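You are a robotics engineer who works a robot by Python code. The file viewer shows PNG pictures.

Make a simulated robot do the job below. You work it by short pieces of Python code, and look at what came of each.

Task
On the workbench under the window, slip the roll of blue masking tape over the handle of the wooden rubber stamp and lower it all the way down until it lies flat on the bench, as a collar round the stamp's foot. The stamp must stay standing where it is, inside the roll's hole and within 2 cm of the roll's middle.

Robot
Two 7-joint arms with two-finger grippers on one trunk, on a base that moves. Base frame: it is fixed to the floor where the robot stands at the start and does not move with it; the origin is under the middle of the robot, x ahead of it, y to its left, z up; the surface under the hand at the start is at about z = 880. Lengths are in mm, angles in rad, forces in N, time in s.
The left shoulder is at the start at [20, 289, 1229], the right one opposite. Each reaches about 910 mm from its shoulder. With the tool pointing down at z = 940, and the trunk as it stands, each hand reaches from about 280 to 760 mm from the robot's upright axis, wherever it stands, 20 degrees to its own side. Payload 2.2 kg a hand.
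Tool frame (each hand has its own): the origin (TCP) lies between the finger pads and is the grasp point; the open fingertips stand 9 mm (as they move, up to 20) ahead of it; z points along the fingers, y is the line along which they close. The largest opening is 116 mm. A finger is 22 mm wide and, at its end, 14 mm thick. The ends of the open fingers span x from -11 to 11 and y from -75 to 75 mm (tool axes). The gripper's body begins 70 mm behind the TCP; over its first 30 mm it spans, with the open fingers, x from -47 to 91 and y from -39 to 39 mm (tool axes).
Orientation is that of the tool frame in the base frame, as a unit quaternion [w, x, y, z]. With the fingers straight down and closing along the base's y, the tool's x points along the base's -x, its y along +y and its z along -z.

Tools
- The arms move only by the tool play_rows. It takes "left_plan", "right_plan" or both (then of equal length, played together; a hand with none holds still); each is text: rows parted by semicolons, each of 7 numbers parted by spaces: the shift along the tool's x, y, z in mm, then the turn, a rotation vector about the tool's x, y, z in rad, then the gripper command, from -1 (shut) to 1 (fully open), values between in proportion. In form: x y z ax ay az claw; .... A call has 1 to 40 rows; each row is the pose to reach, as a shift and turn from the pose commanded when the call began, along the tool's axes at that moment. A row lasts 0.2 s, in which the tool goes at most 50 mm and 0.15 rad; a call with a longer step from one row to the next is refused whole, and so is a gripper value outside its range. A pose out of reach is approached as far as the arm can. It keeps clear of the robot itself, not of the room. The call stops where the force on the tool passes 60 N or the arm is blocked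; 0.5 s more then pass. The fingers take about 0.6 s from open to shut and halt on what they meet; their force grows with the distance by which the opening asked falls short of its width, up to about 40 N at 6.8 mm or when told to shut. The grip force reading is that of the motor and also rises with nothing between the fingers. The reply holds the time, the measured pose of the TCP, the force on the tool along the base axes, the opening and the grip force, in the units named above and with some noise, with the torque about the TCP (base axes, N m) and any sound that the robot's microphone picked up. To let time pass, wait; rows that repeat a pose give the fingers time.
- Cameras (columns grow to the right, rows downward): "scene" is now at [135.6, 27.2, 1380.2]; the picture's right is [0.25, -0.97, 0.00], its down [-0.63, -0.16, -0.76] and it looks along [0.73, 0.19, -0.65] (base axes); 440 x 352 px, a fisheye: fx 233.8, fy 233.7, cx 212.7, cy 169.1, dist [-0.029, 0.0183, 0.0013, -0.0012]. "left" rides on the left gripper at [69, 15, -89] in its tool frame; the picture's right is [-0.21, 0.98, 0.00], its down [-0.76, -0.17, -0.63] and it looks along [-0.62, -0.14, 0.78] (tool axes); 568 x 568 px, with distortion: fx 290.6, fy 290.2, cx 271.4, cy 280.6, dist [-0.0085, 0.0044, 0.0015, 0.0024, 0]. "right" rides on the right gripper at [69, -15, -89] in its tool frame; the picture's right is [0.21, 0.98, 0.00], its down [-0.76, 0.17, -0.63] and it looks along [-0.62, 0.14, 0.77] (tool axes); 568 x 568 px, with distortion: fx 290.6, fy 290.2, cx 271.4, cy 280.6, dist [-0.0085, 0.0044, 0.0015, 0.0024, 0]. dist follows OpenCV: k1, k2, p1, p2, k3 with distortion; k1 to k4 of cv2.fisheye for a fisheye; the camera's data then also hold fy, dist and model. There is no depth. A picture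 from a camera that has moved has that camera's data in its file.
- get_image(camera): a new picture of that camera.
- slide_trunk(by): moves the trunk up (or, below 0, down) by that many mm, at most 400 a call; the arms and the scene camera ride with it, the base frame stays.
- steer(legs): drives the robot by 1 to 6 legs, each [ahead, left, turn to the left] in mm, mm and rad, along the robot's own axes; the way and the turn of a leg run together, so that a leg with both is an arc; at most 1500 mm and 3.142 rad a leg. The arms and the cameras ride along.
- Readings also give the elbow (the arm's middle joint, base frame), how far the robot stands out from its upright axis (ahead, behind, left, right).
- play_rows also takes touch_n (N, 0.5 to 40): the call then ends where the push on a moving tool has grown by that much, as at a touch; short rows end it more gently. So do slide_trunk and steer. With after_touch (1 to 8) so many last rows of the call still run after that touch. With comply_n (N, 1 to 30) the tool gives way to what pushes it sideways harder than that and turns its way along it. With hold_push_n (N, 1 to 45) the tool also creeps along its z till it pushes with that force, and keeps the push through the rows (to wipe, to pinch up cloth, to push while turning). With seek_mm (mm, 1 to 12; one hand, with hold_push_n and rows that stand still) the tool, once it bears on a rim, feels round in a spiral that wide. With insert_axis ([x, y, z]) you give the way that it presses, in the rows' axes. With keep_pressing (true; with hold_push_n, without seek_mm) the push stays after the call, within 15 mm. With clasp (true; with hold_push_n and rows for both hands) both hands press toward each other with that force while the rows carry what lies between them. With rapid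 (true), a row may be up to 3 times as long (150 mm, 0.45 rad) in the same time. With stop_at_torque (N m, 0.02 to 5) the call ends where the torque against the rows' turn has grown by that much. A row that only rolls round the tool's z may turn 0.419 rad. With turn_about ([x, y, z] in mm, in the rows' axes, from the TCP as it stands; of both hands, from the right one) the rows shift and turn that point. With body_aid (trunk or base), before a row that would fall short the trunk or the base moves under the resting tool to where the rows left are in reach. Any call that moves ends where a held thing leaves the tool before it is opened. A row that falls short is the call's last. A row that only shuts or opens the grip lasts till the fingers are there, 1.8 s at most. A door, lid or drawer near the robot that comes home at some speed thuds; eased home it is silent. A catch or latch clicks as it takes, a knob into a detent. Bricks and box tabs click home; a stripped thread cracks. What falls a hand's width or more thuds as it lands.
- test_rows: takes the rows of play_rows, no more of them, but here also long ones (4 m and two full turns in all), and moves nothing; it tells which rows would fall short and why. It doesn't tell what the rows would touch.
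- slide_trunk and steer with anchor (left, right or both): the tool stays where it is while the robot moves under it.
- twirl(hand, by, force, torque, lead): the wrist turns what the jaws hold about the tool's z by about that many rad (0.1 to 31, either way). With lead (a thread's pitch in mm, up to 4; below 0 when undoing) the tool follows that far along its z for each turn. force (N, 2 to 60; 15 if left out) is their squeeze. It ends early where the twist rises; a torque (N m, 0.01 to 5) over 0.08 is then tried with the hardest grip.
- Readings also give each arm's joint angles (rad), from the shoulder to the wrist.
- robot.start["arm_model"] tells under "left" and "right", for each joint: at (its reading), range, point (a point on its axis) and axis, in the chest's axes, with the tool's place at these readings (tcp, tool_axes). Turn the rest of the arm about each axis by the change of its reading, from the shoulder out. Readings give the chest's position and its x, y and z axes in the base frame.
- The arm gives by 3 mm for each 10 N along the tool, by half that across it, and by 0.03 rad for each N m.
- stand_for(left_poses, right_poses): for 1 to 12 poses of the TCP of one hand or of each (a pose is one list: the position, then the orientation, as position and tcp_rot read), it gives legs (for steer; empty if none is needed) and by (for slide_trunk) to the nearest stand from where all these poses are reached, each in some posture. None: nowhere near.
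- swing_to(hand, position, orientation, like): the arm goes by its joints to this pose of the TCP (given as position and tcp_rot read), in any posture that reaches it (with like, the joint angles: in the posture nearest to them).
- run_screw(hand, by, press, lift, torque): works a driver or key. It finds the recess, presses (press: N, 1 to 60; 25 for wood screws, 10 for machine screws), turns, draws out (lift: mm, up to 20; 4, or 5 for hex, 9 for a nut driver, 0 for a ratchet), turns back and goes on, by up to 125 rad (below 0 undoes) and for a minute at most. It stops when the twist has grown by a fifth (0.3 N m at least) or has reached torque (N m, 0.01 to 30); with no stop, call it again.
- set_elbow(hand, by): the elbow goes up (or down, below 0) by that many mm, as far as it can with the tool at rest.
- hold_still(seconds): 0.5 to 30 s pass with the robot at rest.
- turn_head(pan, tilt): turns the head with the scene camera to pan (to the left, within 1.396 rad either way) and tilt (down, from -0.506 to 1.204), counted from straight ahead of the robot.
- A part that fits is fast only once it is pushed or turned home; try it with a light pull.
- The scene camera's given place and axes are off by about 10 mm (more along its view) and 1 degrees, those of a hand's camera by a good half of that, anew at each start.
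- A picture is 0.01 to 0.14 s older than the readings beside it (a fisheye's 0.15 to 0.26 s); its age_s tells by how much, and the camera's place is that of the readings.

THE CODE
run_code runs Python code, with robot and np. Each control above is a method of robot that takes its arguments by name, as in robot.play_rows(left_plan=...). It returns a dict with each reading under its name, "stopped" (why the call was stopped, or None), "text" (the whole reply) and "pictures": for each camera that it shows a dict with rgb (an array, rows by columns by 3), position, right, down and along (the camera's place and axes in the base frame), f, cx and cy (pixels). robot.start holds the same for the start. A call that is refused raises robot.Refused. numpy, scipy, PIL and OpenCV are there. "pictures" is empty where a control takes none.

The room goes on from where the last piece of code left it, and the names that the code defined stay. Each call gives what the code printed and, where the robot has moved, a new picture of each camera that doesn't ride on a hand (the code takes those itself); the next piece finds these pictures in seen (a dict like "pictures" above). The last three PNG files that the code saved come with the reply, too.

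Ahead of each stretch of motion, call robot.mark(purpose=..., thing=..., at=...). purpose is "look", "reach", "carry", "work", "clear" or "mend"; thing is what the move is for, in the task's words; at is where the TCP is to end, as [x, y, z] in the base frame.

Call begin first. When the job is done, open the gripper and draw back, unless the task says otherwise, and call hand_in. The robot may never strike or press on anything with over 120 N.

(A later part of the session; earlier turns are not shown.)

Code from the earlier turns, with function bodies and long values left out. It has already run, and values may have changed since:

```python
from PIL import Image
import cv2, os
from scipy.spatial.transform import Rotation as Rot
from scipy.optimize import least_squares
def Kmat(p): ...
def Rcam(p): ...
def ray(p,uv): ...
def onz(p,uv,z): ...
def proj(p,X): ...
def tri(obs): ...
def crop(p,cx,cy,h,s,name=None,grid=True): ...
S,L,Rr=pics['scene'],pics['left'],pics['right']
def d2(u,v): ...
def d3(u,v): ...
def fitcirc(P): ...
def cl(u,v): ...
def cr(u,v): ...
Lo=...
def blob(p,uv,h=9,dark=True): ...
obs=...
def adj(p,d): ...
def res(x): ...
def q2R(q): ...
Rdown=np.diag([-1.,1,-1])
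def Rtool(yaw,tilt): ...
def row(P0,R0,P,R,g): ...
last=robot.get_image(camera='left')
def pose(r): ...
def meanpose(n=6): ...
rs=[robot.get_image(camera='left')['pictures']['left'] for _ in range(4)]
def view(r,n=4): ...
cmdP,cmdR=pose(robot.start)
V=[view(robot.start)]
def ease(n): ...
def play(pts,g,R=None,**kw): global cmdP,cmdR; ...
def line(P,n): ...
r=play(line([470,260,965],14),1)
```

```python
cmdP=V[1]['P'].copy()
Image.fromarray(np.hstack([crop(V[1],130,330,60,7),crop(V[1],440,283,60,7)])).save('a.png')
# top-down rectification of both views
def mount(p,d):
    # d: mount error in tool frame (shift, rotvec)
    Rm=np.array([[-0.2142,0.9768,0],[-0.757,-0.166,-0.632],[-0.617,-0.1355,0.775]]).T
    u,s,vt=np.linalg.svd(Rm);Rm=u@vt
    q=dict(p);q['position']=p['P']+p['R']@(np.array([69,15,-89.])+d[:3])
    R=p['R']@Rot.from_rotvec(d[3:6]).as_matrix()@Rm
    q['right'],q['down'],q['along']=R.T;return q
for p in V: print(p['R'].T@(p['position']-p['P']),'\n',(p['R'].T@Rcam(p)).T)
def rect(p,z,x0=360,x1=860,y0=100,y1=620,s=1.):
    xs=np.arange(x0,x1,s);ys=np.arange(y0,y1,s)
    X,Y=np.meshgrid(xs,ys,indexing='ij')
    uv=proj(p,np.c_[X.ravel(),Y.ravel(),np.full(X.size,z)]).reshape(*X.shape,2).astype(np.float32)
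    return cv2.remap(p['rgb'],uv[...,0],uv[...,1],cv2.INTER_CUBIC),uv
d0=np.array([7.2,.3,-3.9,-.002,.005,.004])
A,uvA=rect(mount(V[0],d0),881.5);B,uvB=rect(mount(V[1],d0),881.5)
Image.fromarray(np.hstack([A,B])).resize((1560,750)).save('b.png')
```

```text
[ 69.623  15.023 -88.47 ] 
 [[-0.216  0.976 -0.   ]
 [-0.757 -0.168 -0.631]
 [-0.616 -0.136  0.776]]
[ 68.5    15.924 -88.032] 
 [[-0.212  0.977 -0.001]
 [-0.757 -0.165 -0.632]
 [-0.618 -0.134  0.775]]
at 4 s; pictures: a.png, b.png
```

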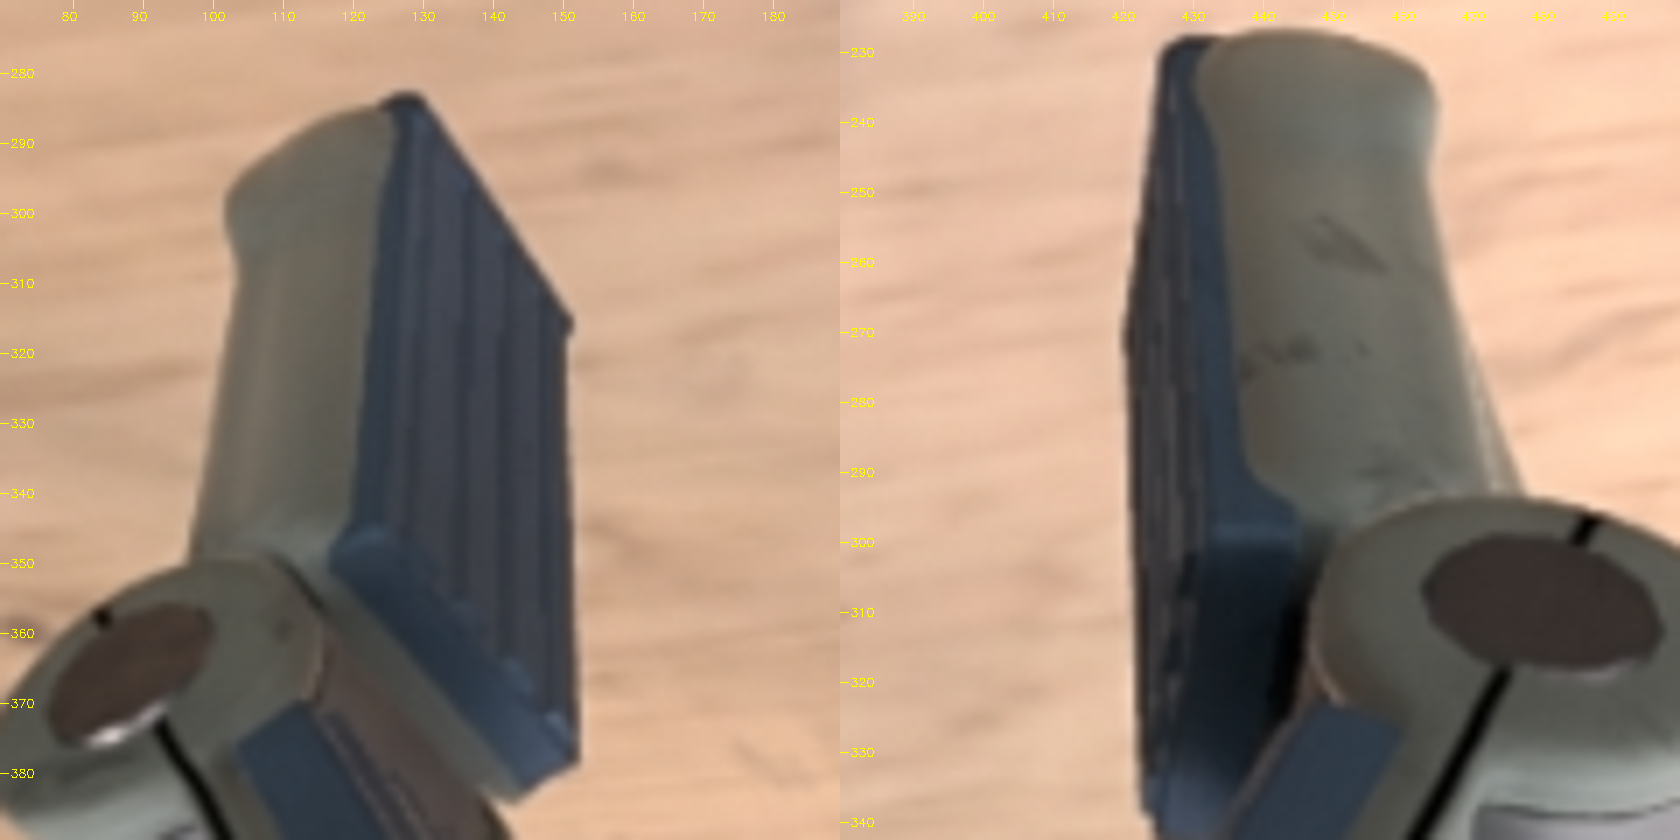

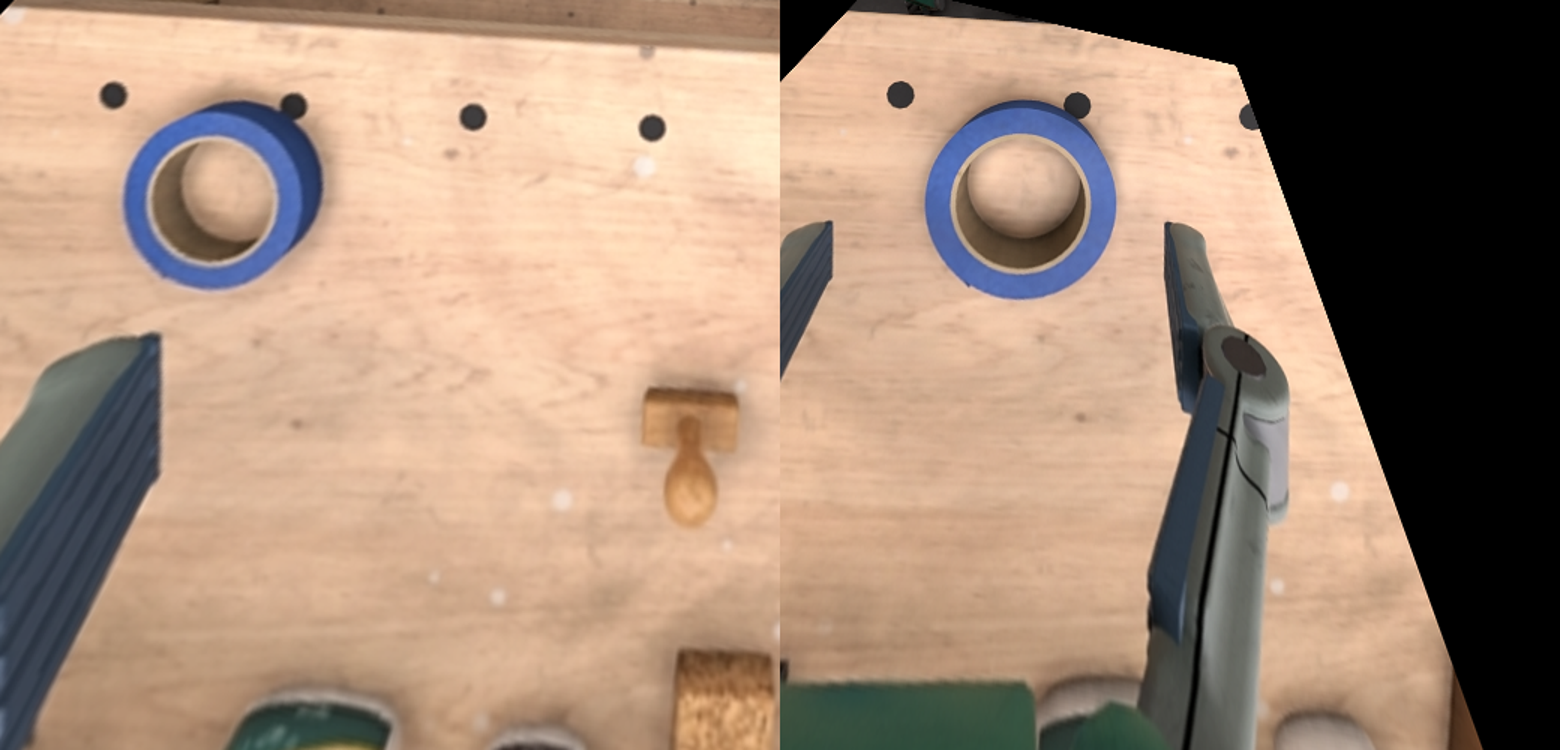

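```python
from scipy.ndimage import map_coordinates, gaussian_filter
def woodmask(a):
    a=a.astype(int);return (a[...,0]>150)&(a[...,0]-a[...,2]>15)&(a[...,2]>100)
def match(pa,pb,z,box,s=1.,h=18,step=24,thr=.75,excl=()):
    A,uvA=rect(pa,z,*box,s);B,uvB=rect(pb,z,*box,s)
    def hp(a): g=a[...,1].astype(np.float32);return gaussian_filter(g,1.2)-gaussian_filter(g,7)
    ga,gb=hp(A),hp(B);m=woodmask(A)&woodmask(B)
    out=[];w=5
    for i in range(h+w,A.shape[0]-h-w,step):
        for j in range(h+w,A.shape[1]-h-w,step):
            if not m[i-h-w:i+h+w+1,j-h-w:j+h+w+1].all(): continue
            X=np.array([box[0]+i*s,box[2]+j*s,z])
            if any(np.hypot(X[0]-e[0],X[1]-e[1])<e[2] for e in excl): continue
            c=cv2.matchTemplate(gb[i-h-w:i+h+w+1,j-h-w:j+h+w+1],ga[i-h:i+h+1,j-h:j+h+1],cv2.TM_CCOEFF_NORMED)
            a,b=np.unravel_index(c.argmax(),c.shape)
            if c.max()<thr or a in(0,2*w) or b in(0,2*w): continue
            da=(c[a-1,b]-c[a+1,b])/(2*(c[a-1,b]-2*c[a,b]+c[a+1,b]));db=(c[a,b-1]-c[a,b+1])/(2*(c[a,b-1]-2*c[a,b]+c[a,b+1]))
            out.append(np.r_[proj(pa,X)[0],proj(pb,X+[(a+da-w)*s,(b+db-w)*s,0])[0]])
    return np.array(out)
M01=match(mount(V[0],d0),mount(V[1],d0),881.5,(380,830,100,560),h=15,step=16,thr=.7)
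M01=np.vstack([M01,np.r_[blob(V[0],d2(127,428),10),blob(V[1],d2(251,323),26)]])
print(len(M01))
def circ_edges(p,c,R,z,fn,sign,w=3,angs=np.arange(0,360,6),mn=5):
    g=fn(p['rgb'].astype(float));out=[]
    for a in np.radians(angs):
        rs=np.linspace(R-w,R+w,61)
        uv=proj(p,np.c_[c[0]+rs*np.cos(a),c[1]+rs*np.sin(a),np.full(61,z)])
        v=map_coordinates(g,[uv[:,1],uv[:,0]],order=3,mode='nearest');dv=gaussian_filter(np.gradient(v),2)*sign
        k=dv.argmax();px=np.linalg.norm(uv[1]-uv[0])
        if 3<k<57 and dv[k]/px>mn: out.append(uv[k])
    return np.array(out)
p1=mount(V[1],d0);p0=mount(V[0],d0)
pts=[d2(*q) for q in [(382,450),(565,285),(755,435),(570,613)]]
c1,R1,_=fitcirc(onz(p1,pts,905.5));print(c1,R1)
blue=lambda a:a[...,2]-a[...,0]
Eo=circ_edges(p1,c1,R1,905.5,blue,-1);print('outer',len(Eo),fitcirc(onz(p1,Eo,905.5)))
Ec=circ_edges(p1,c1,41,905.5,blue,1);print('core',len(Ec),fitcirc(onz(p1,Ec,905.5)))
Ei=circ_edges(p1,c1,38,905.5,lambda a:a[...,0],1,w=2,angs=np.arange(-100,100,5));print('inner',len(Ei),fitcirc(onz(p1,Ei,905.5)))
Eb=circ_edges(p1,c1,38,881.5,lambda a:a[...,0],-1,w=3,angs=np.arange(-75,75,5));print('inner bottom',len(Eb),fitcirc(onz(p1,Eb,881.5)))
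Eob=circ_edges(p1,c1,R1,881.5,blue,-1,w=3,angs=np.r_[125:135:4,160:215:4]);print('outer bottom',len(Eob),fitcirc(onz(p1,Eob,881.5)))
c0=fitcirc(onz(p0,Lo,905.5))[0]
Ec0=circ_edges(p0,c0,41,905.5,blue,1,w=4)
FC=np.array([(129.7,283.3),(151.5,315.5),(425.5,229),(419.8,269)])
TOOL=dict(V[0]);TOOL['P']=np.zeros(3);TOOL['R']=np.eye(3)
def vp(p,e):
    q=dict(p);q['P']=p['P']+e[:3];q['R']=Rot.from_rotvec(e[3:]).as_matrix()@p['R'];return q
def res(x):
    d=x[:6];zb,cx,cy,Ro_,Rc,Ri_,H,g,w,zt=x[6:16];e=x[16:].reshape(-1,6)
    ps=[mount(vp(V[i],e[i]),d) for i in range(2)]
    r=[((proj(ps[0],onz(ps[1],M01[:,2:],zb))-M01[:,:2])/.3).ravel()]
    for p,E,z,R,s in((ps[1],Eo,zb+H,Ro_,.3),(ps[1],Ec,zb+H,Rc,.3),(ps[1],Ei,zb+H,Ri_,.3),(ps[1],Eb,zb,Ri_,.5),(ps[1],Eob,zb,Ro_,.5),(ps[0],Ec0,zb+H,Rc,1)):
        r.append((np.linalg.norm(onz(p,E,z)[:,:2]-[cx,cy],axis=1)-R)/s)
    r.append(((proj(mount(TOOL,d),[(w,-g/2,zt),(-w,-g/2,zt),(w,g/2,zt),(-w,g/2,zt)])-FC)/np.array([[.6,.8],[.6,.8],[.6,.8],[.6,2]])).ravel())
    r.append(d/[5,5,5,.01,.01,.01]);r.append((e/[.4,.4,.4,.002,.002,.002]).ravel());r.append([(g-114.3)/1,(w-10.5)/1,(zt-9)/1,(zb-880)/5])
    return np.concatenate(r)
sol=least_squares(res,np.r_[d0,881.5,c1,56,41,38,24,114.3,10.5,9,np.zeros(12)],x_scale='jac',loss='soft_l1')
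sd=np.sqrt(np.diag(np.linalg.inv(sol.jac.T@sol.jac)))
np.set_printoptions(precision=4)
print(sol.cost,len(sol.fun));print(sol.x[:6],sd[:6]);print(sol.x[6:16]);print(sd[6:16]);print(sol.x[16:]);print(sol.fun[-30:])
```

```text
54
[481.348 262.171] 55.1993548136898
outer 58 (array([480.882, 262.022]), np.float64(55.22786811078499), np.float64(0.4624306501971317))
core 60 (array([481.195, 262.036]), np.float64(40.46699422982864), np.float64(0.0749095602951729))
inner 40 (array([481.145, 262.006]), np.float64(37.361175615883745), np.float64(0.07730425174801676))
inner bottom 30 (array([480.688, 261.954]), np.float64(37.40245442601203), np.float64(0.08383123994714181))
outer bottom 17 (array([480.879, 262.124]), np.float64(54.81683346665508), np.float64(0.05909036586296468))
44.076093562447184 403
[ 1.0227 -0.8058  6.2229 -0.0088  0.0063 -0.0007] [0.7149 0.3847 1.4008 0.0019 0.0023 0.0028]
[868.5656 488.5069 262.1897  55.8039  41.0001  37.8438  24.845  114.6237   9.4797   8.6407]
[1.5471 0.8483 0.4836 0.1354 0.0994 0.0966 0.1541 1.0625 0.2441 1.0874]
[-0.0789  0.0777 -0.1699  0.0012  0.0013 -0.0008  0.0789 -0.0777  0.2096 -0.0006 -0.0009  0.0004]
[ 0.1752  0.1885 -0.0724  0.0086 -0.4204 -0.4973  0.3377  0.718   0.2045 -0.1612  1.2446 -0.8821  0.6309 -0.0736 -0.1973  0.1942 -0.4246  0.5858
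  0.6618 -0.3813  0.1973 -0.1942  0.5241 -0.2993 -0.4718  0.1798  0.3237 -1.0203 -0.3593 -2.2869]
at 4 s; pictures: none, as the robot has not moved
```

```python
x1=sol.x.copy();dL=x1[:6];zb=x1[6];C=x1[7:9];H=x1[12]
p1=mount(vp(V[1],x1[22:28]),dL);p0=mount(vp(V[0],x1[16:22]),dL)
q=onz(p1,Eo,zb+H)[:,:2]-C
print(np.c_[np.degrees(np.arctan2(q[:,1],q[:,0])),np.linalg.norm(q,axis=1)].round(1).T)
Image.fromarray(np.hstack([crop(Rr,70,260,60,7),crop(Rr,450,310,60,7)])).save('a.png')
# right camera by bench points known from the left camera
W={n:onz(p0,uv,zb)[0] for n,c,uv in obs if c=='L' and n[0].islower()}
ro=[(W[n],uv) for n,c,uv in obs if c=='R' and n in W]
s2=least_squares(lambda d:np.concatenate([proj(adj(Rr,d),X)[0]-uv for X,uv in ro]+[d/[20,20,20,.02,.02,.02]*.3]),np.zeros(6),x_scale='jac');print('by bench',s2.x,s2.fun.round(1))
FR=np.array([d2(157,421),d2(180,520),d2(900,553),d2(839,630)])
PR=np.array(robot.start['right_position']);RR=q2R(robot.start['right_tcp_rot'])
FW=PR+np.array([(9.5,-57.15,9),(-9.5,-57.15,9),(9.5,57.15,9),(-9.5,57.15,9)])@RR.T
s3=least_squares(lambda d:np.r_[(proj(adj(Rr,d),FW)-FR).ravel(),(d[3:]-s2.x[3:])/.004],np.zeros(6),x_scale='jac');print('by fingers',s3.x,s3.fun.round(1))
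pr=adj(Rr,s2.x)
print('knob',tri([(p0,np.array([314.3,292])),(pr,np.array([528.8,321.8]))]))
c=onz(p0,[(294.3,271.8),(327.6,267.8),(328.3,280),(295.7,283.3)],zb+14);print(c,c.mean(0))
```

```text
[[   0.3    6.3   12.3   18.3   24.2   30.2   36.1   42.1   48.    54.    60.    65.9   71.9   77.9   83.9   89.9   95.9  101.9  107.9  113.9  119.9
   126.   132.   138.   150.1  156.1  162.2  168.2  174.2 -179.8 -173.7 -167.7 -155.7 -149.7 -143.7 -137.7 -131.7 -125.7 -119.7 -113.7 -107.7 -101.7
   -95.7  -89.7  -83.7  -77.7  -71.7  -65.7  -59.6  -53.6  -47.6  -41.6  -35.6  -29.6  -23.6  -17.6  -11.6   -5.6]
 [  55.7   55.5   55.8   55.7   55.7   55.7   55.8   55.9   55.8   55.9   55.8   55.8   55.7   55.8   55.8   55.8   55.8   55.9   55.7   55.8   55.9
    56.1   56.8   58.    55.9   55.7   55.9   55.8   55.7   55.8   55.8   55.8   58.3   57.4   56.1   55.9   55.7   55.7   55.7   55.8   55.8   55.7
    55.8   55.7   55.7   55.8   55.7   55.7   55.7   55.7   55.8   55.9   56.3   55.6   55.7   55.8   55.8   55.7]]
by bench [ 12.3653   2.5869 -17.294    0.0021  -0.0018  -0.0039] [ 0.1  0.2 -0.5 -0.1  1.1 -0.2  0.1 -0.1 -0.2  0.3 -0.6  0.   0.2  0.  -0.3  0.  -0.  -0.1]
by fingers [ 15.028    3.2739 -25.1877   0.0011  -0.0032  -0.0043] [-0.  -2.3  0.5  2.6 -0.3 -0.5 -0.2  0.5 -0.2 -0.4 -0.1]
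knob (array([638.6236, 563.427 , 929.8279]), [array([0. , 0.2]), array([ 0. , -0.2])])
[[622.6878 533.8738 882.5656]
 [626.963  595.09   882.5656]
 [656.0905 593.6143 882.5656]
 [650.5516 531.8967 882.5656]] [639.0732 563.6187 882.5656]
at 4 s; pictures: a.png
```

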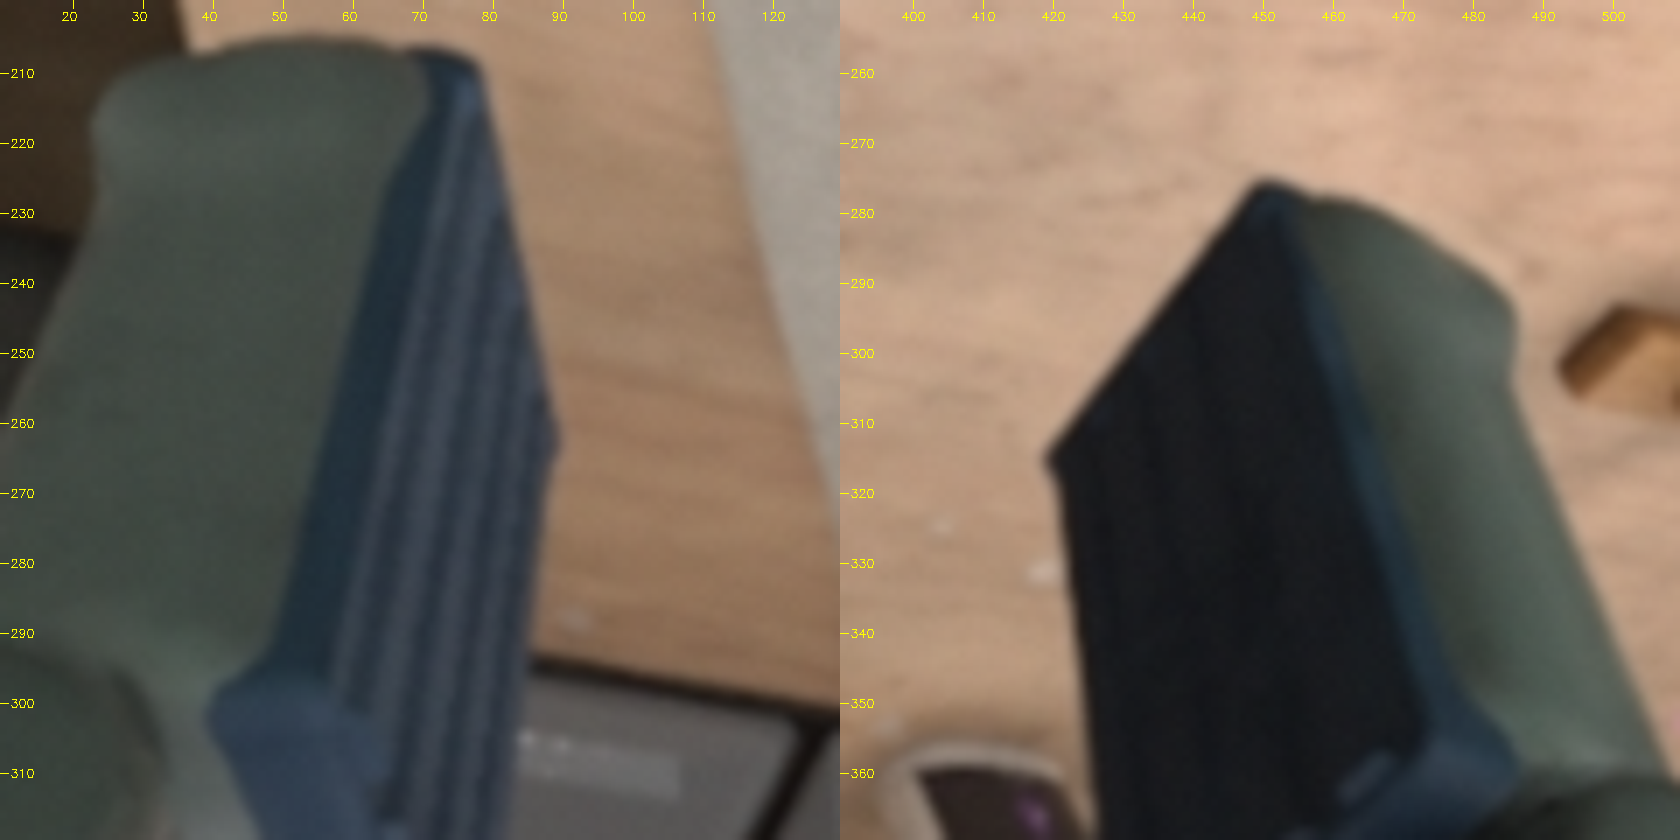

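```python
robot.mark(purpose='reach',thing='roll of blue masking tape',at=[487,262,887])
r=play(line([481,262.2,910],7),1)
V.append(view(r))
p2=mount(V[2],dL)
Eo2=circ_edges(p2,C,55.8,zb+H,blue,-1,w=4,angs=np.r_[-30:60:5,105:125:5,235:255:5]);Ec2=circ_edges(p2,C,41,zb+H,blue,1,w=4)
print(fitcirc(onz(p2,Eo2,zb+H)),fitcirc(onz(p2,Ec2,zb+H)))
def show(p,name,pts=(),s=2):
    a=np.array(Image.fromarray(p['rgb']).resize((568*s,568*s),Image.BICUBIC))
    for E in pts:
        for u,v in E: cv2.circle(a,(int(round((u+.5)*s-.5)),int(round((v+.5)*s-.5))),1,(255,0,0),-1)
    Image.fromarray(a).save(name)
show(p2,'l2.png',[Eo2,Ec2])
```

```text
time_s: 5.7
left_position: [481.3, 262.2, 909.6]
left_tcp_rot: [-0.002, 0.0, 1.0, -0.001]
left_ft_force: [-0.5, -0.2, -0.6]
left_ft_torque: [-0.03, -0.01, -0.02]
left_finger_gap: 114.3
left_finger_force: 0.0
left_joint angles: [2.213, -0.211, -0.101, 1.854, 0.543, -0.412, -0.396]
left_elbow: [323.3, 214.9, 1417.2]
left joints allow a turn about the tool's z of: [4.014, -0.873]
trunk travel left (down, up): [-373.0, 117.0]
robot x, y, heading: [0.6, 2.4, -0.003]
stands out: [538.0, 274.0, 358.0, 350.0]
chest position: [5.4, 1.8, 1228.7]
chest axes: [[1.0, 0.0, -0.004], [0.0, 1.0, -0.001], [0.004, 0.001, 1.0]]
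head pan, tilt: [0.253, 0.709]
(array([487.9796, 261.9251]), np.float64(55.05016440097837), np.float64(0.0742741586666753)) (array([488.1669, 261.827 ]), np.float64(40.486037457508566), np.float64(0.07310241745392133))
at 6 s; pictures: scene, l2.png
```

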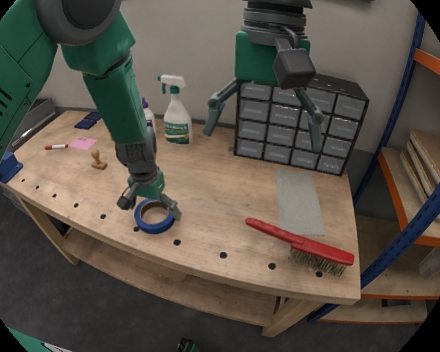

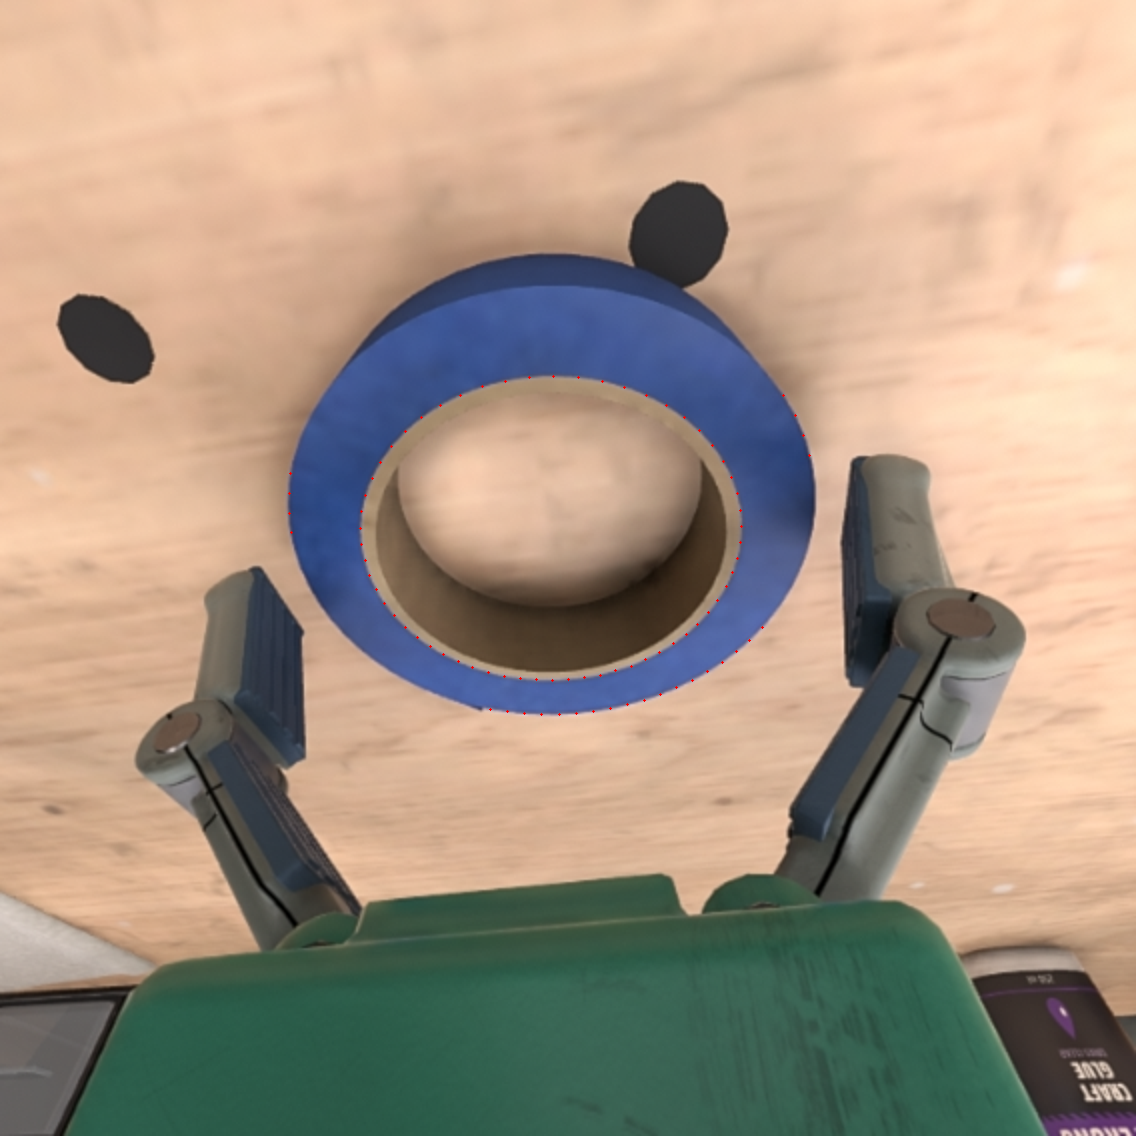

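```python
for p in V: print(p['P'],p['R'].T@(p['position']-p['P']),p['age_s'],Rot.from_matrix(Rcam(p)@Rcam(mount(p,np.zeros(6))).T).as_rotvec(),Rot.from_matrix(p['R']@Rdown.T).as_rotvec())
pn=view(r);print(pn['position'],V[2]['position'],np.abs(pn['rgb'].astype(int)-V[2]['rgb']).mean())
print(fitcirc(onz(p2,circ_edges(mount(pn,dL),C,41,zb+H,blue,1,w=4),zb+H)))
M12=match(p1,p2,zb,(370,760,110,480),s=.6,h=20,step=24,thr=.75,excl=[(495,262,85)])
M01=match(p0,p1,zb,(380,830,100,560),h=15,step=16,thr=.7,excl=[(495,262,80)])
M01=np.vstack([M01,np.r_[blob(V[0],d2(127,428),10),blob(V[1],d2(251,323),26)]])
print(len(M01),len(M12))
red=lambda a:a[...,0]
Eo1=circ_edges(p1,C,55.8,zb+H,blue,-1,angs=np.r_[-30:115:5,235:310:5])
Eo2=circ_edges(p2,C,55.1,zb+H,blue,-1,w=2.5,angs=np.r_[-30:125:5,235:310:5])
Ei2=circ_edges(p2,[488.1,261.8],37.4,zb+H,red,1,w=2,angs=np.arange(-100,100,5))
Eb2=circ_edges(p2,[488.1,261.8],37.4,zb,red,-1,w=3,angs=np.arange(-70,70,5),mn=3)
def fit3(free_f,sp=.4):
    def res(x):
        d=x[:6];zb,cx,cy,Ro_,Rc,Ri_,H,g,w,zt=x[6:16];e=x[16:34].reshape(-1,6);k=x[34:]
        def K(p):
            q=dict(p);q['f']=p['f']*(1+k[0]);q['fy']=p['fy']*(1+k[0]);q['cx']=p['cx']+k[1];q['cy']=p['cy']+k[2];q['dist']=p['dist']+np.r_[k[3],0,0,0,0];return q
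        ps=[K(mount(vp(V[i],e[i]),d)) for i in range(3)]
        r=[((proj(ps[0],onz(ps[1],M01[:,2:],zb))-M01[:,:2])/.25).ravel(),((proj(ps[1],onz(ps[2],M12[:,2:],zb))-M12[:,:2])/.25).ravel()]
        for p,E,z,R,s in((ps[1],Eo1,zb+H,Ro_,.2),(ps[1],Ec,zb+H,Rc,.2),(ps[1],Ei,zb+H,Ri_,.2),(ps[1],Eb,zb,Ri_,.4),(ps[1],Eob,zb,Ro_,.4),(ps[0],Ec0,zb+H,Rc,1),(ps[2],Eo2,zb+H,Ro_,.2),(ps[2],Ec2,zb+H,Rc,.2),(ps[2],Ei2,zb+H,Ri_,.2),(ps[2],Eb2,zb,Ri_,.4)):
            r.append((np.linalg.norm(onz(p,E,z)[:,:2]-[cx,cy],axis=1)-R)/s)
        r.append(((proj(K(mount(TOOL,d)),[(w,-g/2,zt),(-w,-g/2,zt),(w,g/2,zt),(-w,g/2,zt)])-FC)/np.array([[.6,.8],[.6,.8],[.6,.8],[.6,2]])).ravel())
        r.append(d/[8,5,8,.01,.01,.01]);r.append((e/[sp,sp,sp,.002,.002,.002]).ravel());r.append([(g-114.3)/.3,(w-10.5)/1,(zt-9)/.3,(zb-880)/20])
        r.append(k/(np.array([.02,3,3,.01]) if free_f else 1e-5))
        return np.concatenate(r)
    sol=least_squares(res,np.r_[x1[:16],np.zeros(22)],x_scale='jac',loss='soft_l1')
    sd=np.sqrt(np.diag(np.linalg.inv(sol.jac.T@sol.jac)))
    print('cost',sol.cost,len(sol.fun));print(sol.x[:6]);print(sol.x[6:16]);print(sd[6:16]);print(sol.x[16:34].reshape(3,6),sol.x[34:],sd[34:])
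    return sol.x
xa=fit3(False);xb=fit3(True);xc=fit3(True,2)
```

```text
[ 365.6  544.9 1230.5] [ 69.6232  15.0232 -88.4696] 0.068 [ 0.0005  0.001  -0.0021] [-0.002 -0.002  0.   ]
[467.1 259.7 964.3] [ 68.5    15.924 -88.032] 0.095 [ 0.0009 -0.0008  0.002 ] [-0.002  0.     0.   ]
[481.3 262.2 909.6] [ 69.7563  14.8218 -88.9515] 0.069 [-0.     -0.0027 -0.0013] [-0.002  0.004  0.   ]
[411.9 277.2 998.8] [411.9 277.2 998.8] 1.1290811181643854
(array([488.1561, 261.8149]), np.float64(40.475014185937276), np.float64(0.06491304444248065))
156 68
cost 88.46389452500262 912
[ 0.9677 -0.5684  7.0082 -0.0073  0.0044  0.0005]
[867.3511 489.2588 261.6428  55.8112  41.0563  37.9073  24.9523 114.3125   9.456    8.9907]
[0.7165 0.497  0.3837 0.1089 0.08   0.0756 0.0846 0.3002 0.2275 0.3001]
[[-0.1578  0.3145 -0.3653  0.0018  0.002   0.0001]
 [ 0.402  -0.4589 -0.0794 -0.0005  0.     -0.0002]
 [-0.1455  0.0548  0.74   -0.0004 -0.0016 -0.0003]] [ 0. -0. -0.  0.] [0. 0. 0. 0.]
cost 86.67834913432253 912
[ 1.3225 -0.3108  6.5259 -0.0056  0.0012  0.0038]
[867.1935 489.3921 261.7366  55.7484  41.0167  37.8678  24.932  114.3122   9.4221   8.9906]
[0.7396 0.4986 0.3888 0.1668 0.1204 0.1123 0.0971 0.3002 0.2393 0.3001]
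[[-0.2245  0.192  -0.2648  0.0013  0.0018 -0.0004]
 [ 0.2835 -0.3731 -0.0927 -0.0003  0.0001 -0.0002]
 [-0.0357  0.103   0.513  -0.0001 -0.0018 -0.0004]] [ 0.0057 -0.5458  0.9114 -0.0005] [0.004  0.5048 0.9464 0.0012]
cost 83.67490174995197 912
[ 1.3149 -0.5925  6.8305 -0.0057  0.0037  0.0005]
[867.5162 489.5782 261.7738  55.8234  41.0717  37.918   24.9298 114.3122   9.4994   8.9903]
[2.0291 1.5063 1.3852 0.3856 0.2825 0.2614 0.1799 0.3002 0.235  0.3001]
[[-0.7919  0.1829 -1.0472  0.0008  0.0013  0.0001]
 [ 0.5894 -0.3537  0.2027 -0.0005  0.0003 -0.    ]
 [ 0.1716  0.1668  0.9147 -0.0001 -0.0015 -0.0002]] [ 0.0029 -0.6112  0.0091 -0.001 ] [0.0046 0.5162 1.1236 0.0013]
at 6 s; pictures: none, as the robot has not moved
```

```python
dL=xa[:6];zb=xa[6];C=xa[7:9];H=xa[12];RO,RC,RI=xa[9:12]
robot.mark(purpose='reach',thing='roll of blue masking tape',at=[488,261.7,886])
r=play(line([488.3,261.7,885.7],6),1,touch_n=4)
if not r['stopped']:
    V.append(view(r))
    r=play([cmdP]*2,0.84)
    V.append(view(r));show(V[-1],'l4.png')
```

```text
time_s: 7.6
left_position: [487.5, 262.2, 890.6]
left_tcp_rot: [-0.001, 0.0, 1.0, -0.001]
left_ft_force: [-0.2, -0.3, 1.1]
left_ft_torque: [-0.01, -0.01, 0.0]
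left_finger_gap: 114.3
left_finger_force: 0.1
left_joint angles: [2.155, -0.206, -0.103, 1.81, 0.541, -0.394, -0.391]
left_elbow: [334.6, 217.9, 1400.5]
left joints allow a turn about the tool's z of: [4.014, -0.873]
trunk travel left (down, up): [-373.0, 117.0]
robot x, y, heading: [0.6, 2.4, -0.003]
stands out: [544.0, 274.0, 358.0, 350.0]
chest position: [5.3, 1.7, 1228.6]
chest axes: [[1.0, 0.0, -0.0039], [0.0, 1.0, -0.0009], [0.0039, 0.0009, 1.0]]
head pan, tilt: [0.253, 0.709]
stopped in row 6 (left hand): the force on the tool changed by as much as was asked; the commanded pose now lies on the row's line, as far along as the tool got
at 8 s; pictures: scene
```

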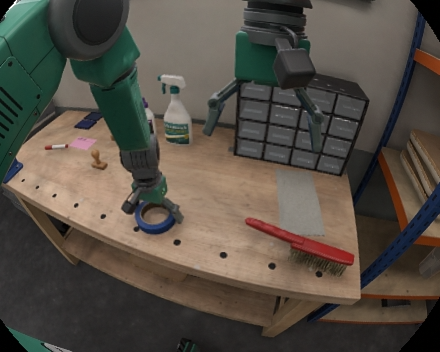

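```python
V.append(view(r));p3=mount(V[-1],dL)
def ringpose(p,c,z,w=4):
    Ec=circ_edges(p,c,RC,z,blue,1,w=w)
    def res(x):
        R=Rot.from_rotvec([x[3],x[4],0]).as_matrix();n=R[:,2];d=ray(p,Ec)
        t=((x[:3]-p['position'])@n)/(d@n);X=p['position']+d*t[:,None]
        return np.linalg.norm(X-x[:3],axis=1)-RC
    s=least_squares(res,np.r_[c,z,0,0],loss='soft_l1',f_scale=.2)
    print('ring top centre',s.x[:3],'tilt',s.x[3:],'rms',s.fun.std(),len(Ec),'in tool',p['R'].T@(s.x[:3]-p['P']))
    return s.x,Ec
x,E=ringpose(p3,C,zb+H)
show(p3,'l3.png',[E])
Image.fromarray(np.hstack([crop(p3,130,310,60,7),crop(p3,430,265,60,7)])).save('a.png')
crop(seen['scene'],150,200,45,10,'b.png');
```

```text
ring top centre [488.9752 260.4297 892.8983] tilt [-0.0002  0.0003] rms 0.058700081334203645 60 in tool [-1.4706 -1.7749 -2.2977]
at 8 s; pictures: l3.png, a.png, b.png
```

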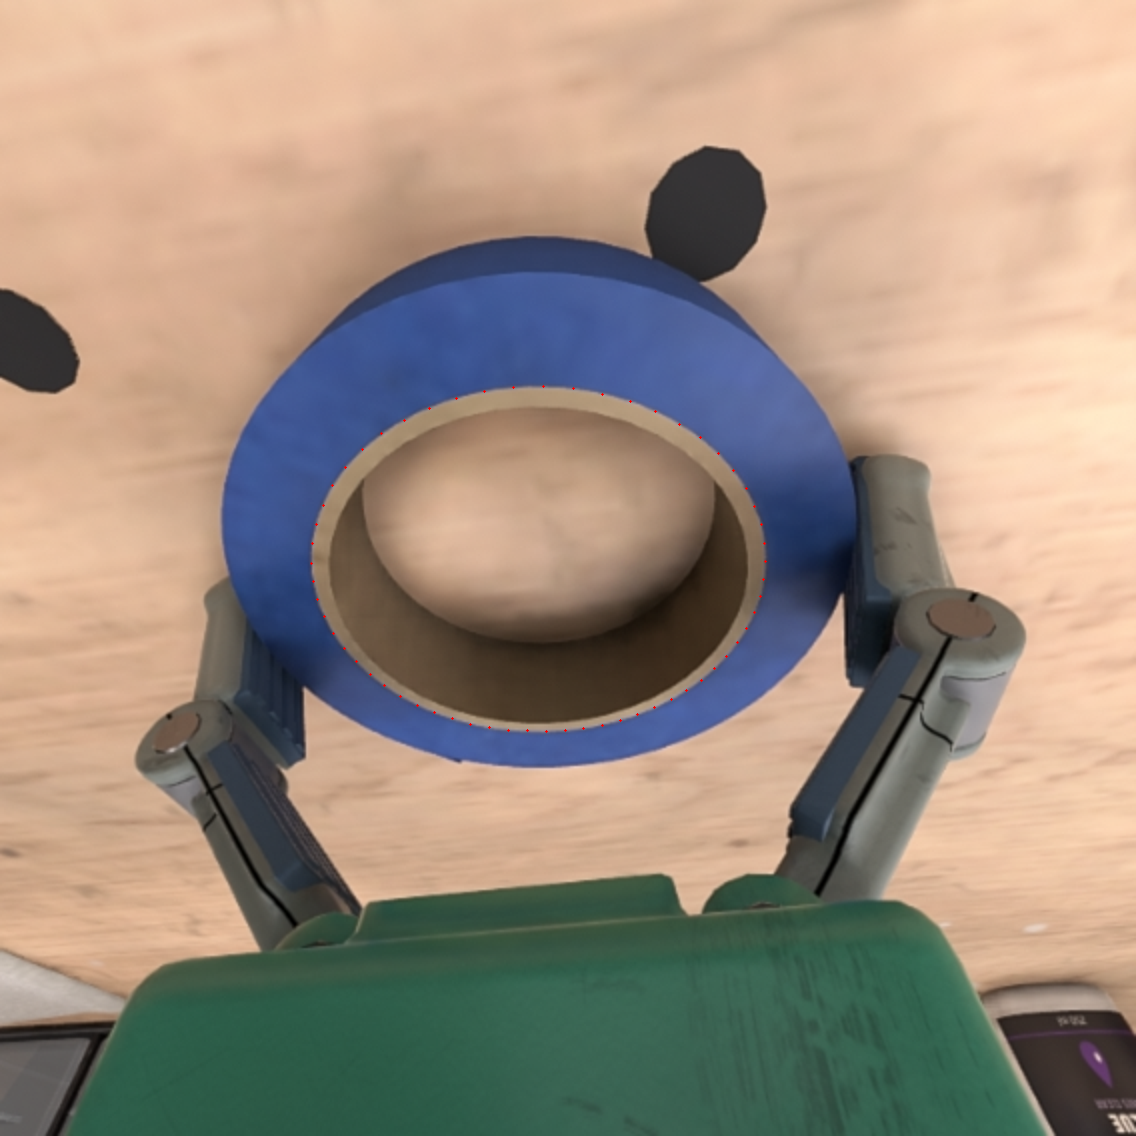

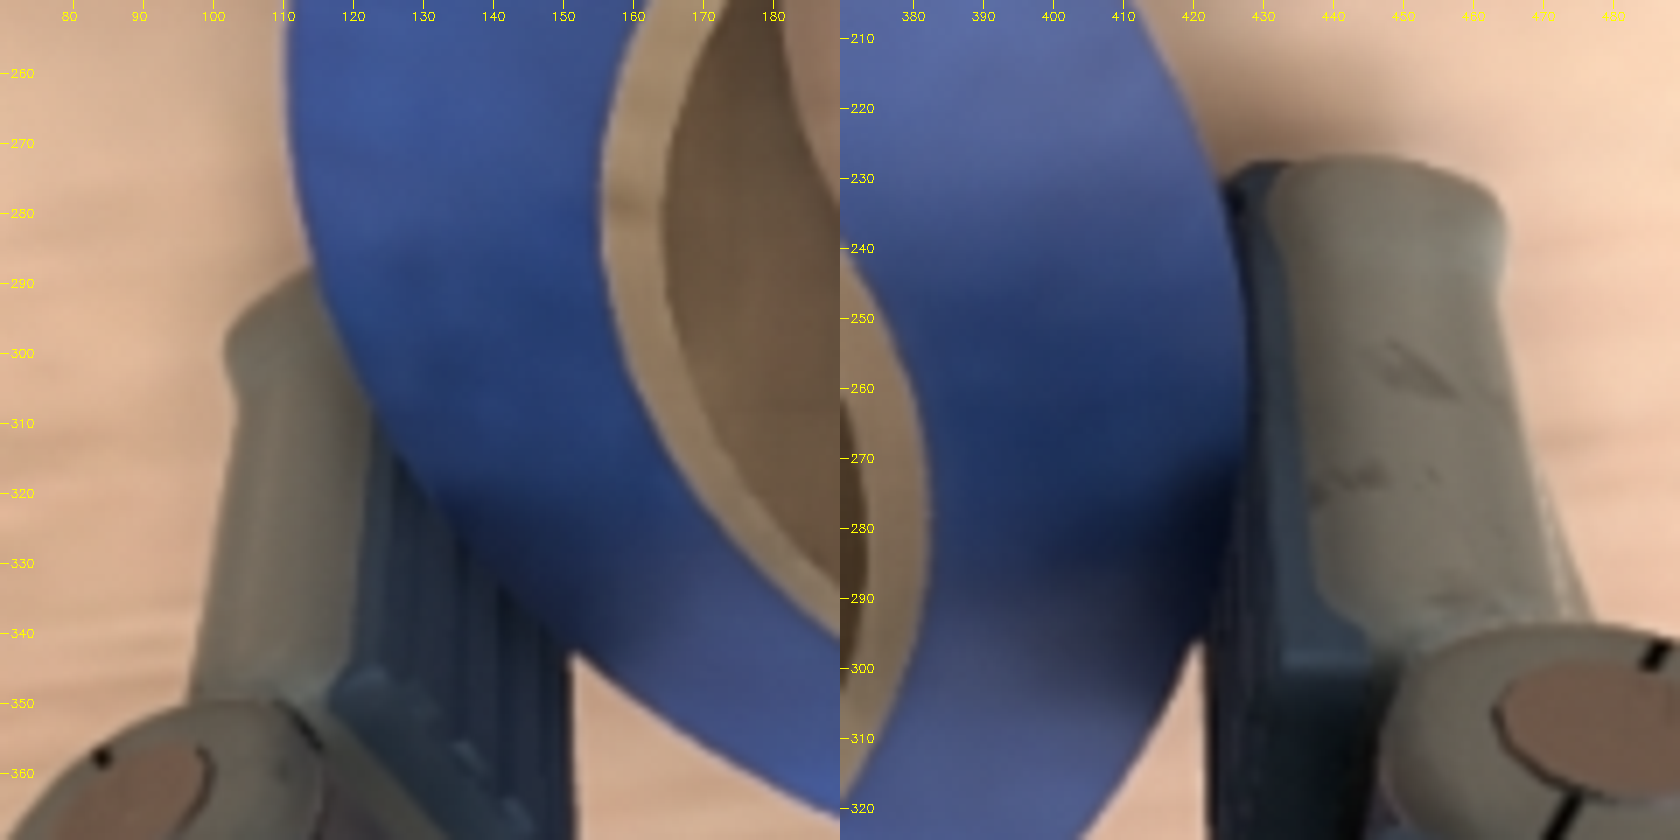

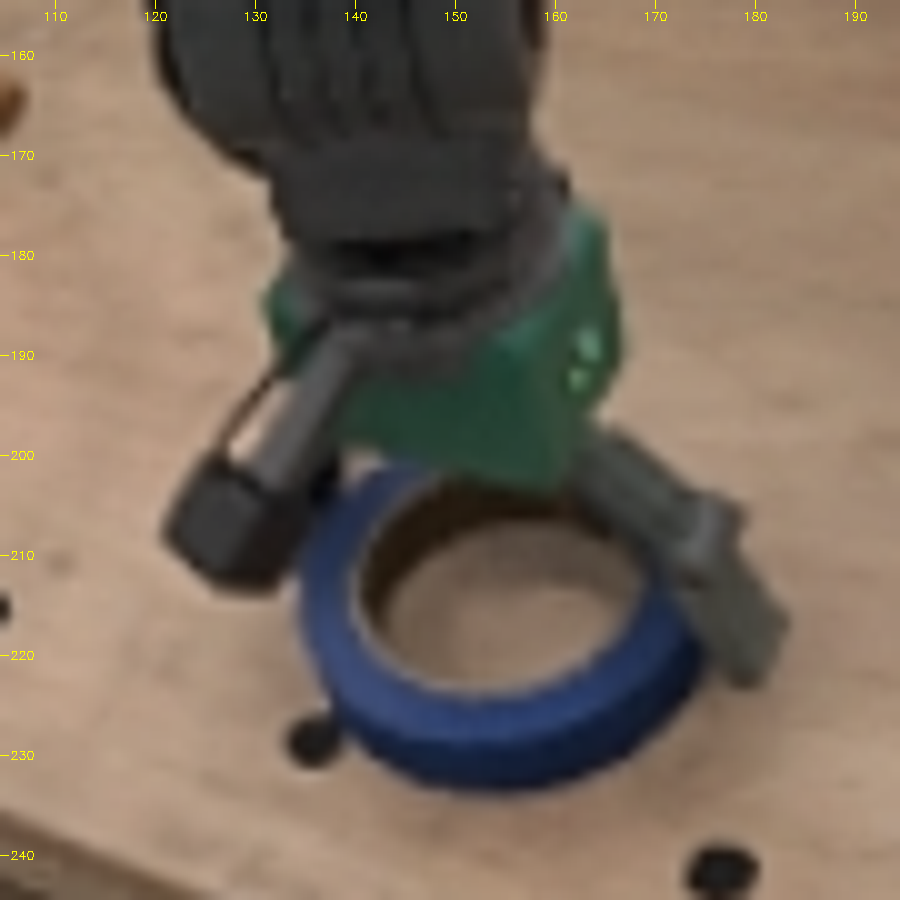

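```python
cmdR=Rdown.copy()
robot.mark(purpose='reach',thing='roll of blue masking tape',at=[float(v) for v in cmdP])
r=play([cmdP]*2,0.82)
V.append(view(r));p4=mount(V[-1],dL)
x,E=ringpose(p4,C,zb+H);show(p4,'l4.png',[E])
```

```text
time_s: 8.6
left_position: [487.8, 262.4, 889.4]
left_tcp_rot: [-0.002, 0.0, 1.0, -0.003]
left_ft_force: [-0.2, -0.4, 1.2]
left_mean force: [-0.05, 0.18, 0.46]
left_ft_torque: [-0.13, 0.01, -0.02]
left_finger_gap: 112.6
left_finger_force: 33.6
left_joint angles: [2.157, -0.202, -0.101, 1.808, 0.539, -0.398, -0.393]
left_elbow: [334.5, 219.5, 1400.0]
left joints allow a turn about the tool's z of: [4.014, -0.873]
trunk travel left (down, up): [-373.0, 117.0]
robot x, y, heading: [0.6, 2.4, -0.003]
stands out: [545.0, 274.0, 358.0, 350.0]
chest position: [5.3, 1.8, 1228.7]
chest axes: [[1.0, 0.0, -0.0039], [0.0, 1.0, -0.001], [0.0039, 0.001, 1.0]]
head pan, tilt: [0.253, 0.709]
ring top centre [489.087  260.4096 890.9569] tilt [-0.0002 -0.0003] rms 0.05936255093375842 60 in tool [-1.2808 -1.9997 -1.5501]
at 9 s; pictures: scene, l4.png
```

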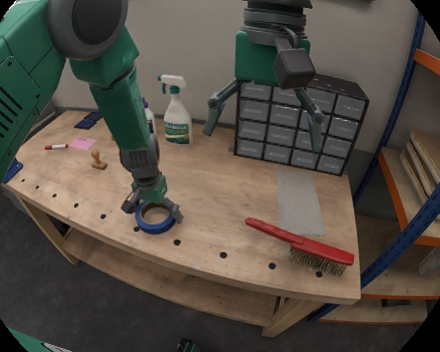

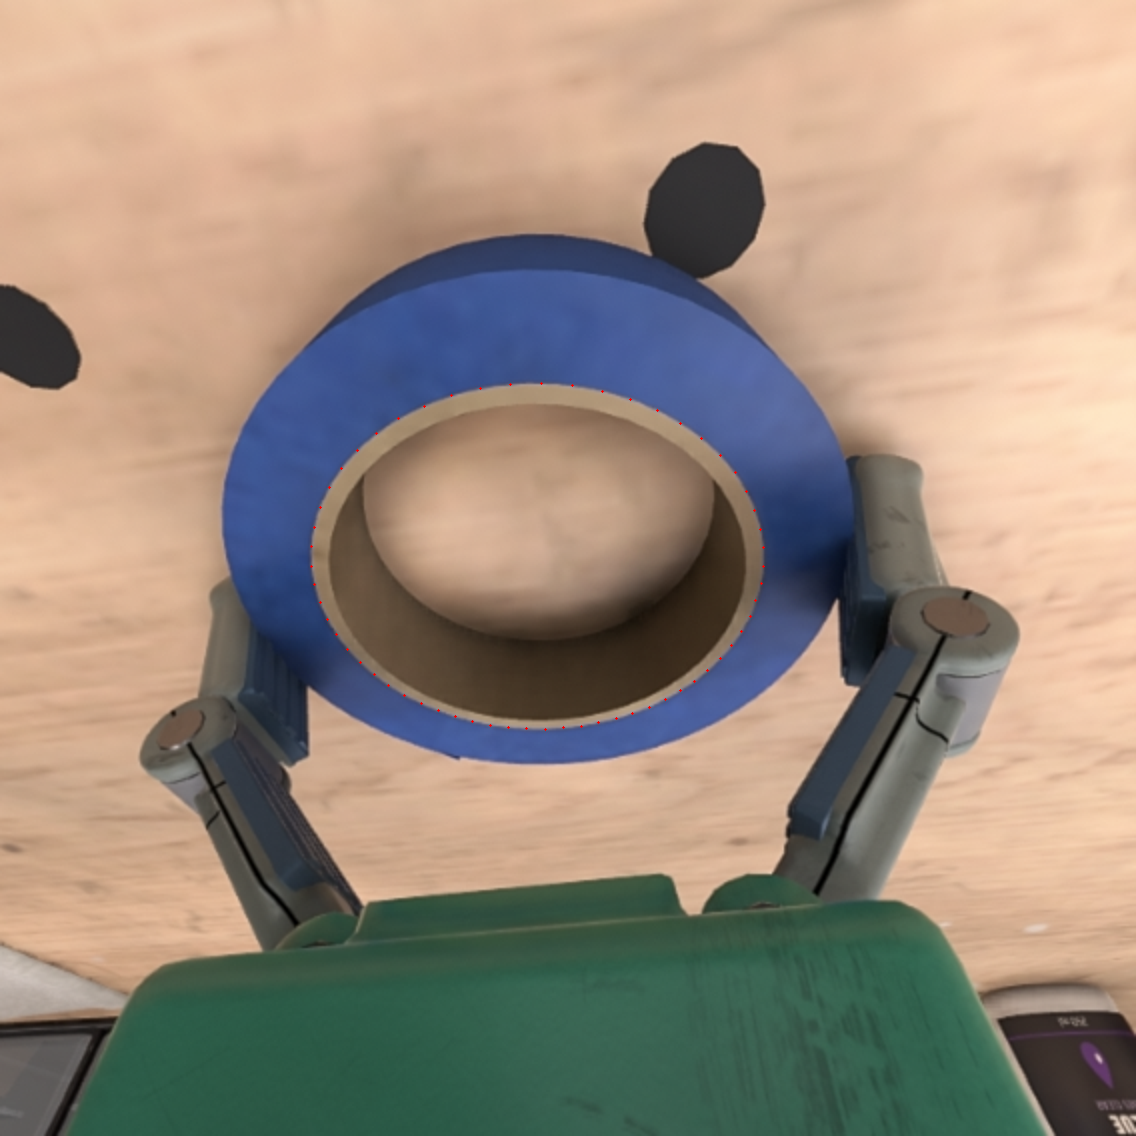

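```python
off=np.array([1.3,-2.0]);ST=np.array([639.6,563.3])
def bez(Ps,n):
    t=np.linspace(0,1,400)[:,None];Ps=[np.array(p,float) for p in Ps]
    B=(1-t)**3*Ps[0]+3*t*(1-t)**2*Ps[1]+3*t*t*(1-t)*Ps[2]+t**3*Ps[3]
    s=np.r_[0,np.cumsum(np.linalg.norm(np.diff(B,axis=0),axis=1))]
    return [np.array([np.interp(e*s[-1],s,B[:,k]) for k in range(3)]) for e in ease(n)]
T=np.r_[ST-off,986]
pts=bez([cmdP,cmdP+[0,0,130],T+[-30,-60,35],T],18)
print(np.array(pts).round())
robot.mark(purpose='carry',thing='roll of blue masking tape',at=[float(T[0]),float(T[1]),890])
r=play(pts,0.82)
V.append(view(r));p5=mount(V[-1],dL)
x,E=ringpose(p5,p5['P'][:2]+off,p5['P'][2]+1.5)
an=np.linspace(0,2*np.pi,24,endpoint=False)
show(p5,'l5.png',[E,proj(p5,[np.r_[ST,929]])])
```

```text
[[ 488.  262.  894.]
 [ 488.  263.  904.]
 [ 490.  267.  919.]
 [ 494.  275.  937.]
 [ 501.  290.  956.]
 [ 511.  310.  972.]
 [ 524.  335.  984.]
 [ 537.  362.  994.]
 [ 552.  391. 1000.]
 [ 566.  420. 1004.]
 [ 580.  449. 1006.]
 [ 594.  476. 1005.]
 [ 606.  501. 1003.]
 [ 617.  523. 1000.]
 [ 626.  541.  996.]
 [ 633.  554.  991.]
 [ 637.  562.  988.]
 [ 638.  565.  986.]]
time_s: 10.1
left_position: [502.9, 291.5, 955.5]
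left_tcp_rot: [-0.002, 0.0, 1.0, -0.001]
left_ft_force: [0.2, 1.1, -0.9]
left_ft_torque: [-0.02, 0.03, 0.0]
left_finger_gap: 104.6
left_finger_force: 0.2
left_joint angles: [2.283, -0.18, -0.161, 1.808, 0.483, -0.538, -0.394]
left_elbow: [308.7, 229.0, 1439.1]
left joints allow a turn about the tool's z of: [3.84, -0.873]
trunk travel left (down, up): [-373.0, 117.0]
robot x, y, heading: [0.6, 2.4, -0.003]
stands out: [560.0, 274.0, 360.0, 350.0]
chest position: [3.8, 1.3, 1228.1]
chest axes: [[1.0, -0.0001, -0.0039], [0.0001, 1.0, -0.0013], [0.0039, 0.0013, 1.0]]
head pan, tilt: [0.253, 0.709]
stopped in row 6 (left hand): the held thing left the tool; the commanded pose is now the measured one
ring top centre [ 462.127   334.6555 1031.679 ] tilt [-1.3865 -1.7083] rms 3.653902805831182e-05 5 in tool [ 41.0775  43.0032 -76.1015]
at 10 s; pictures: scene, l5.png
```

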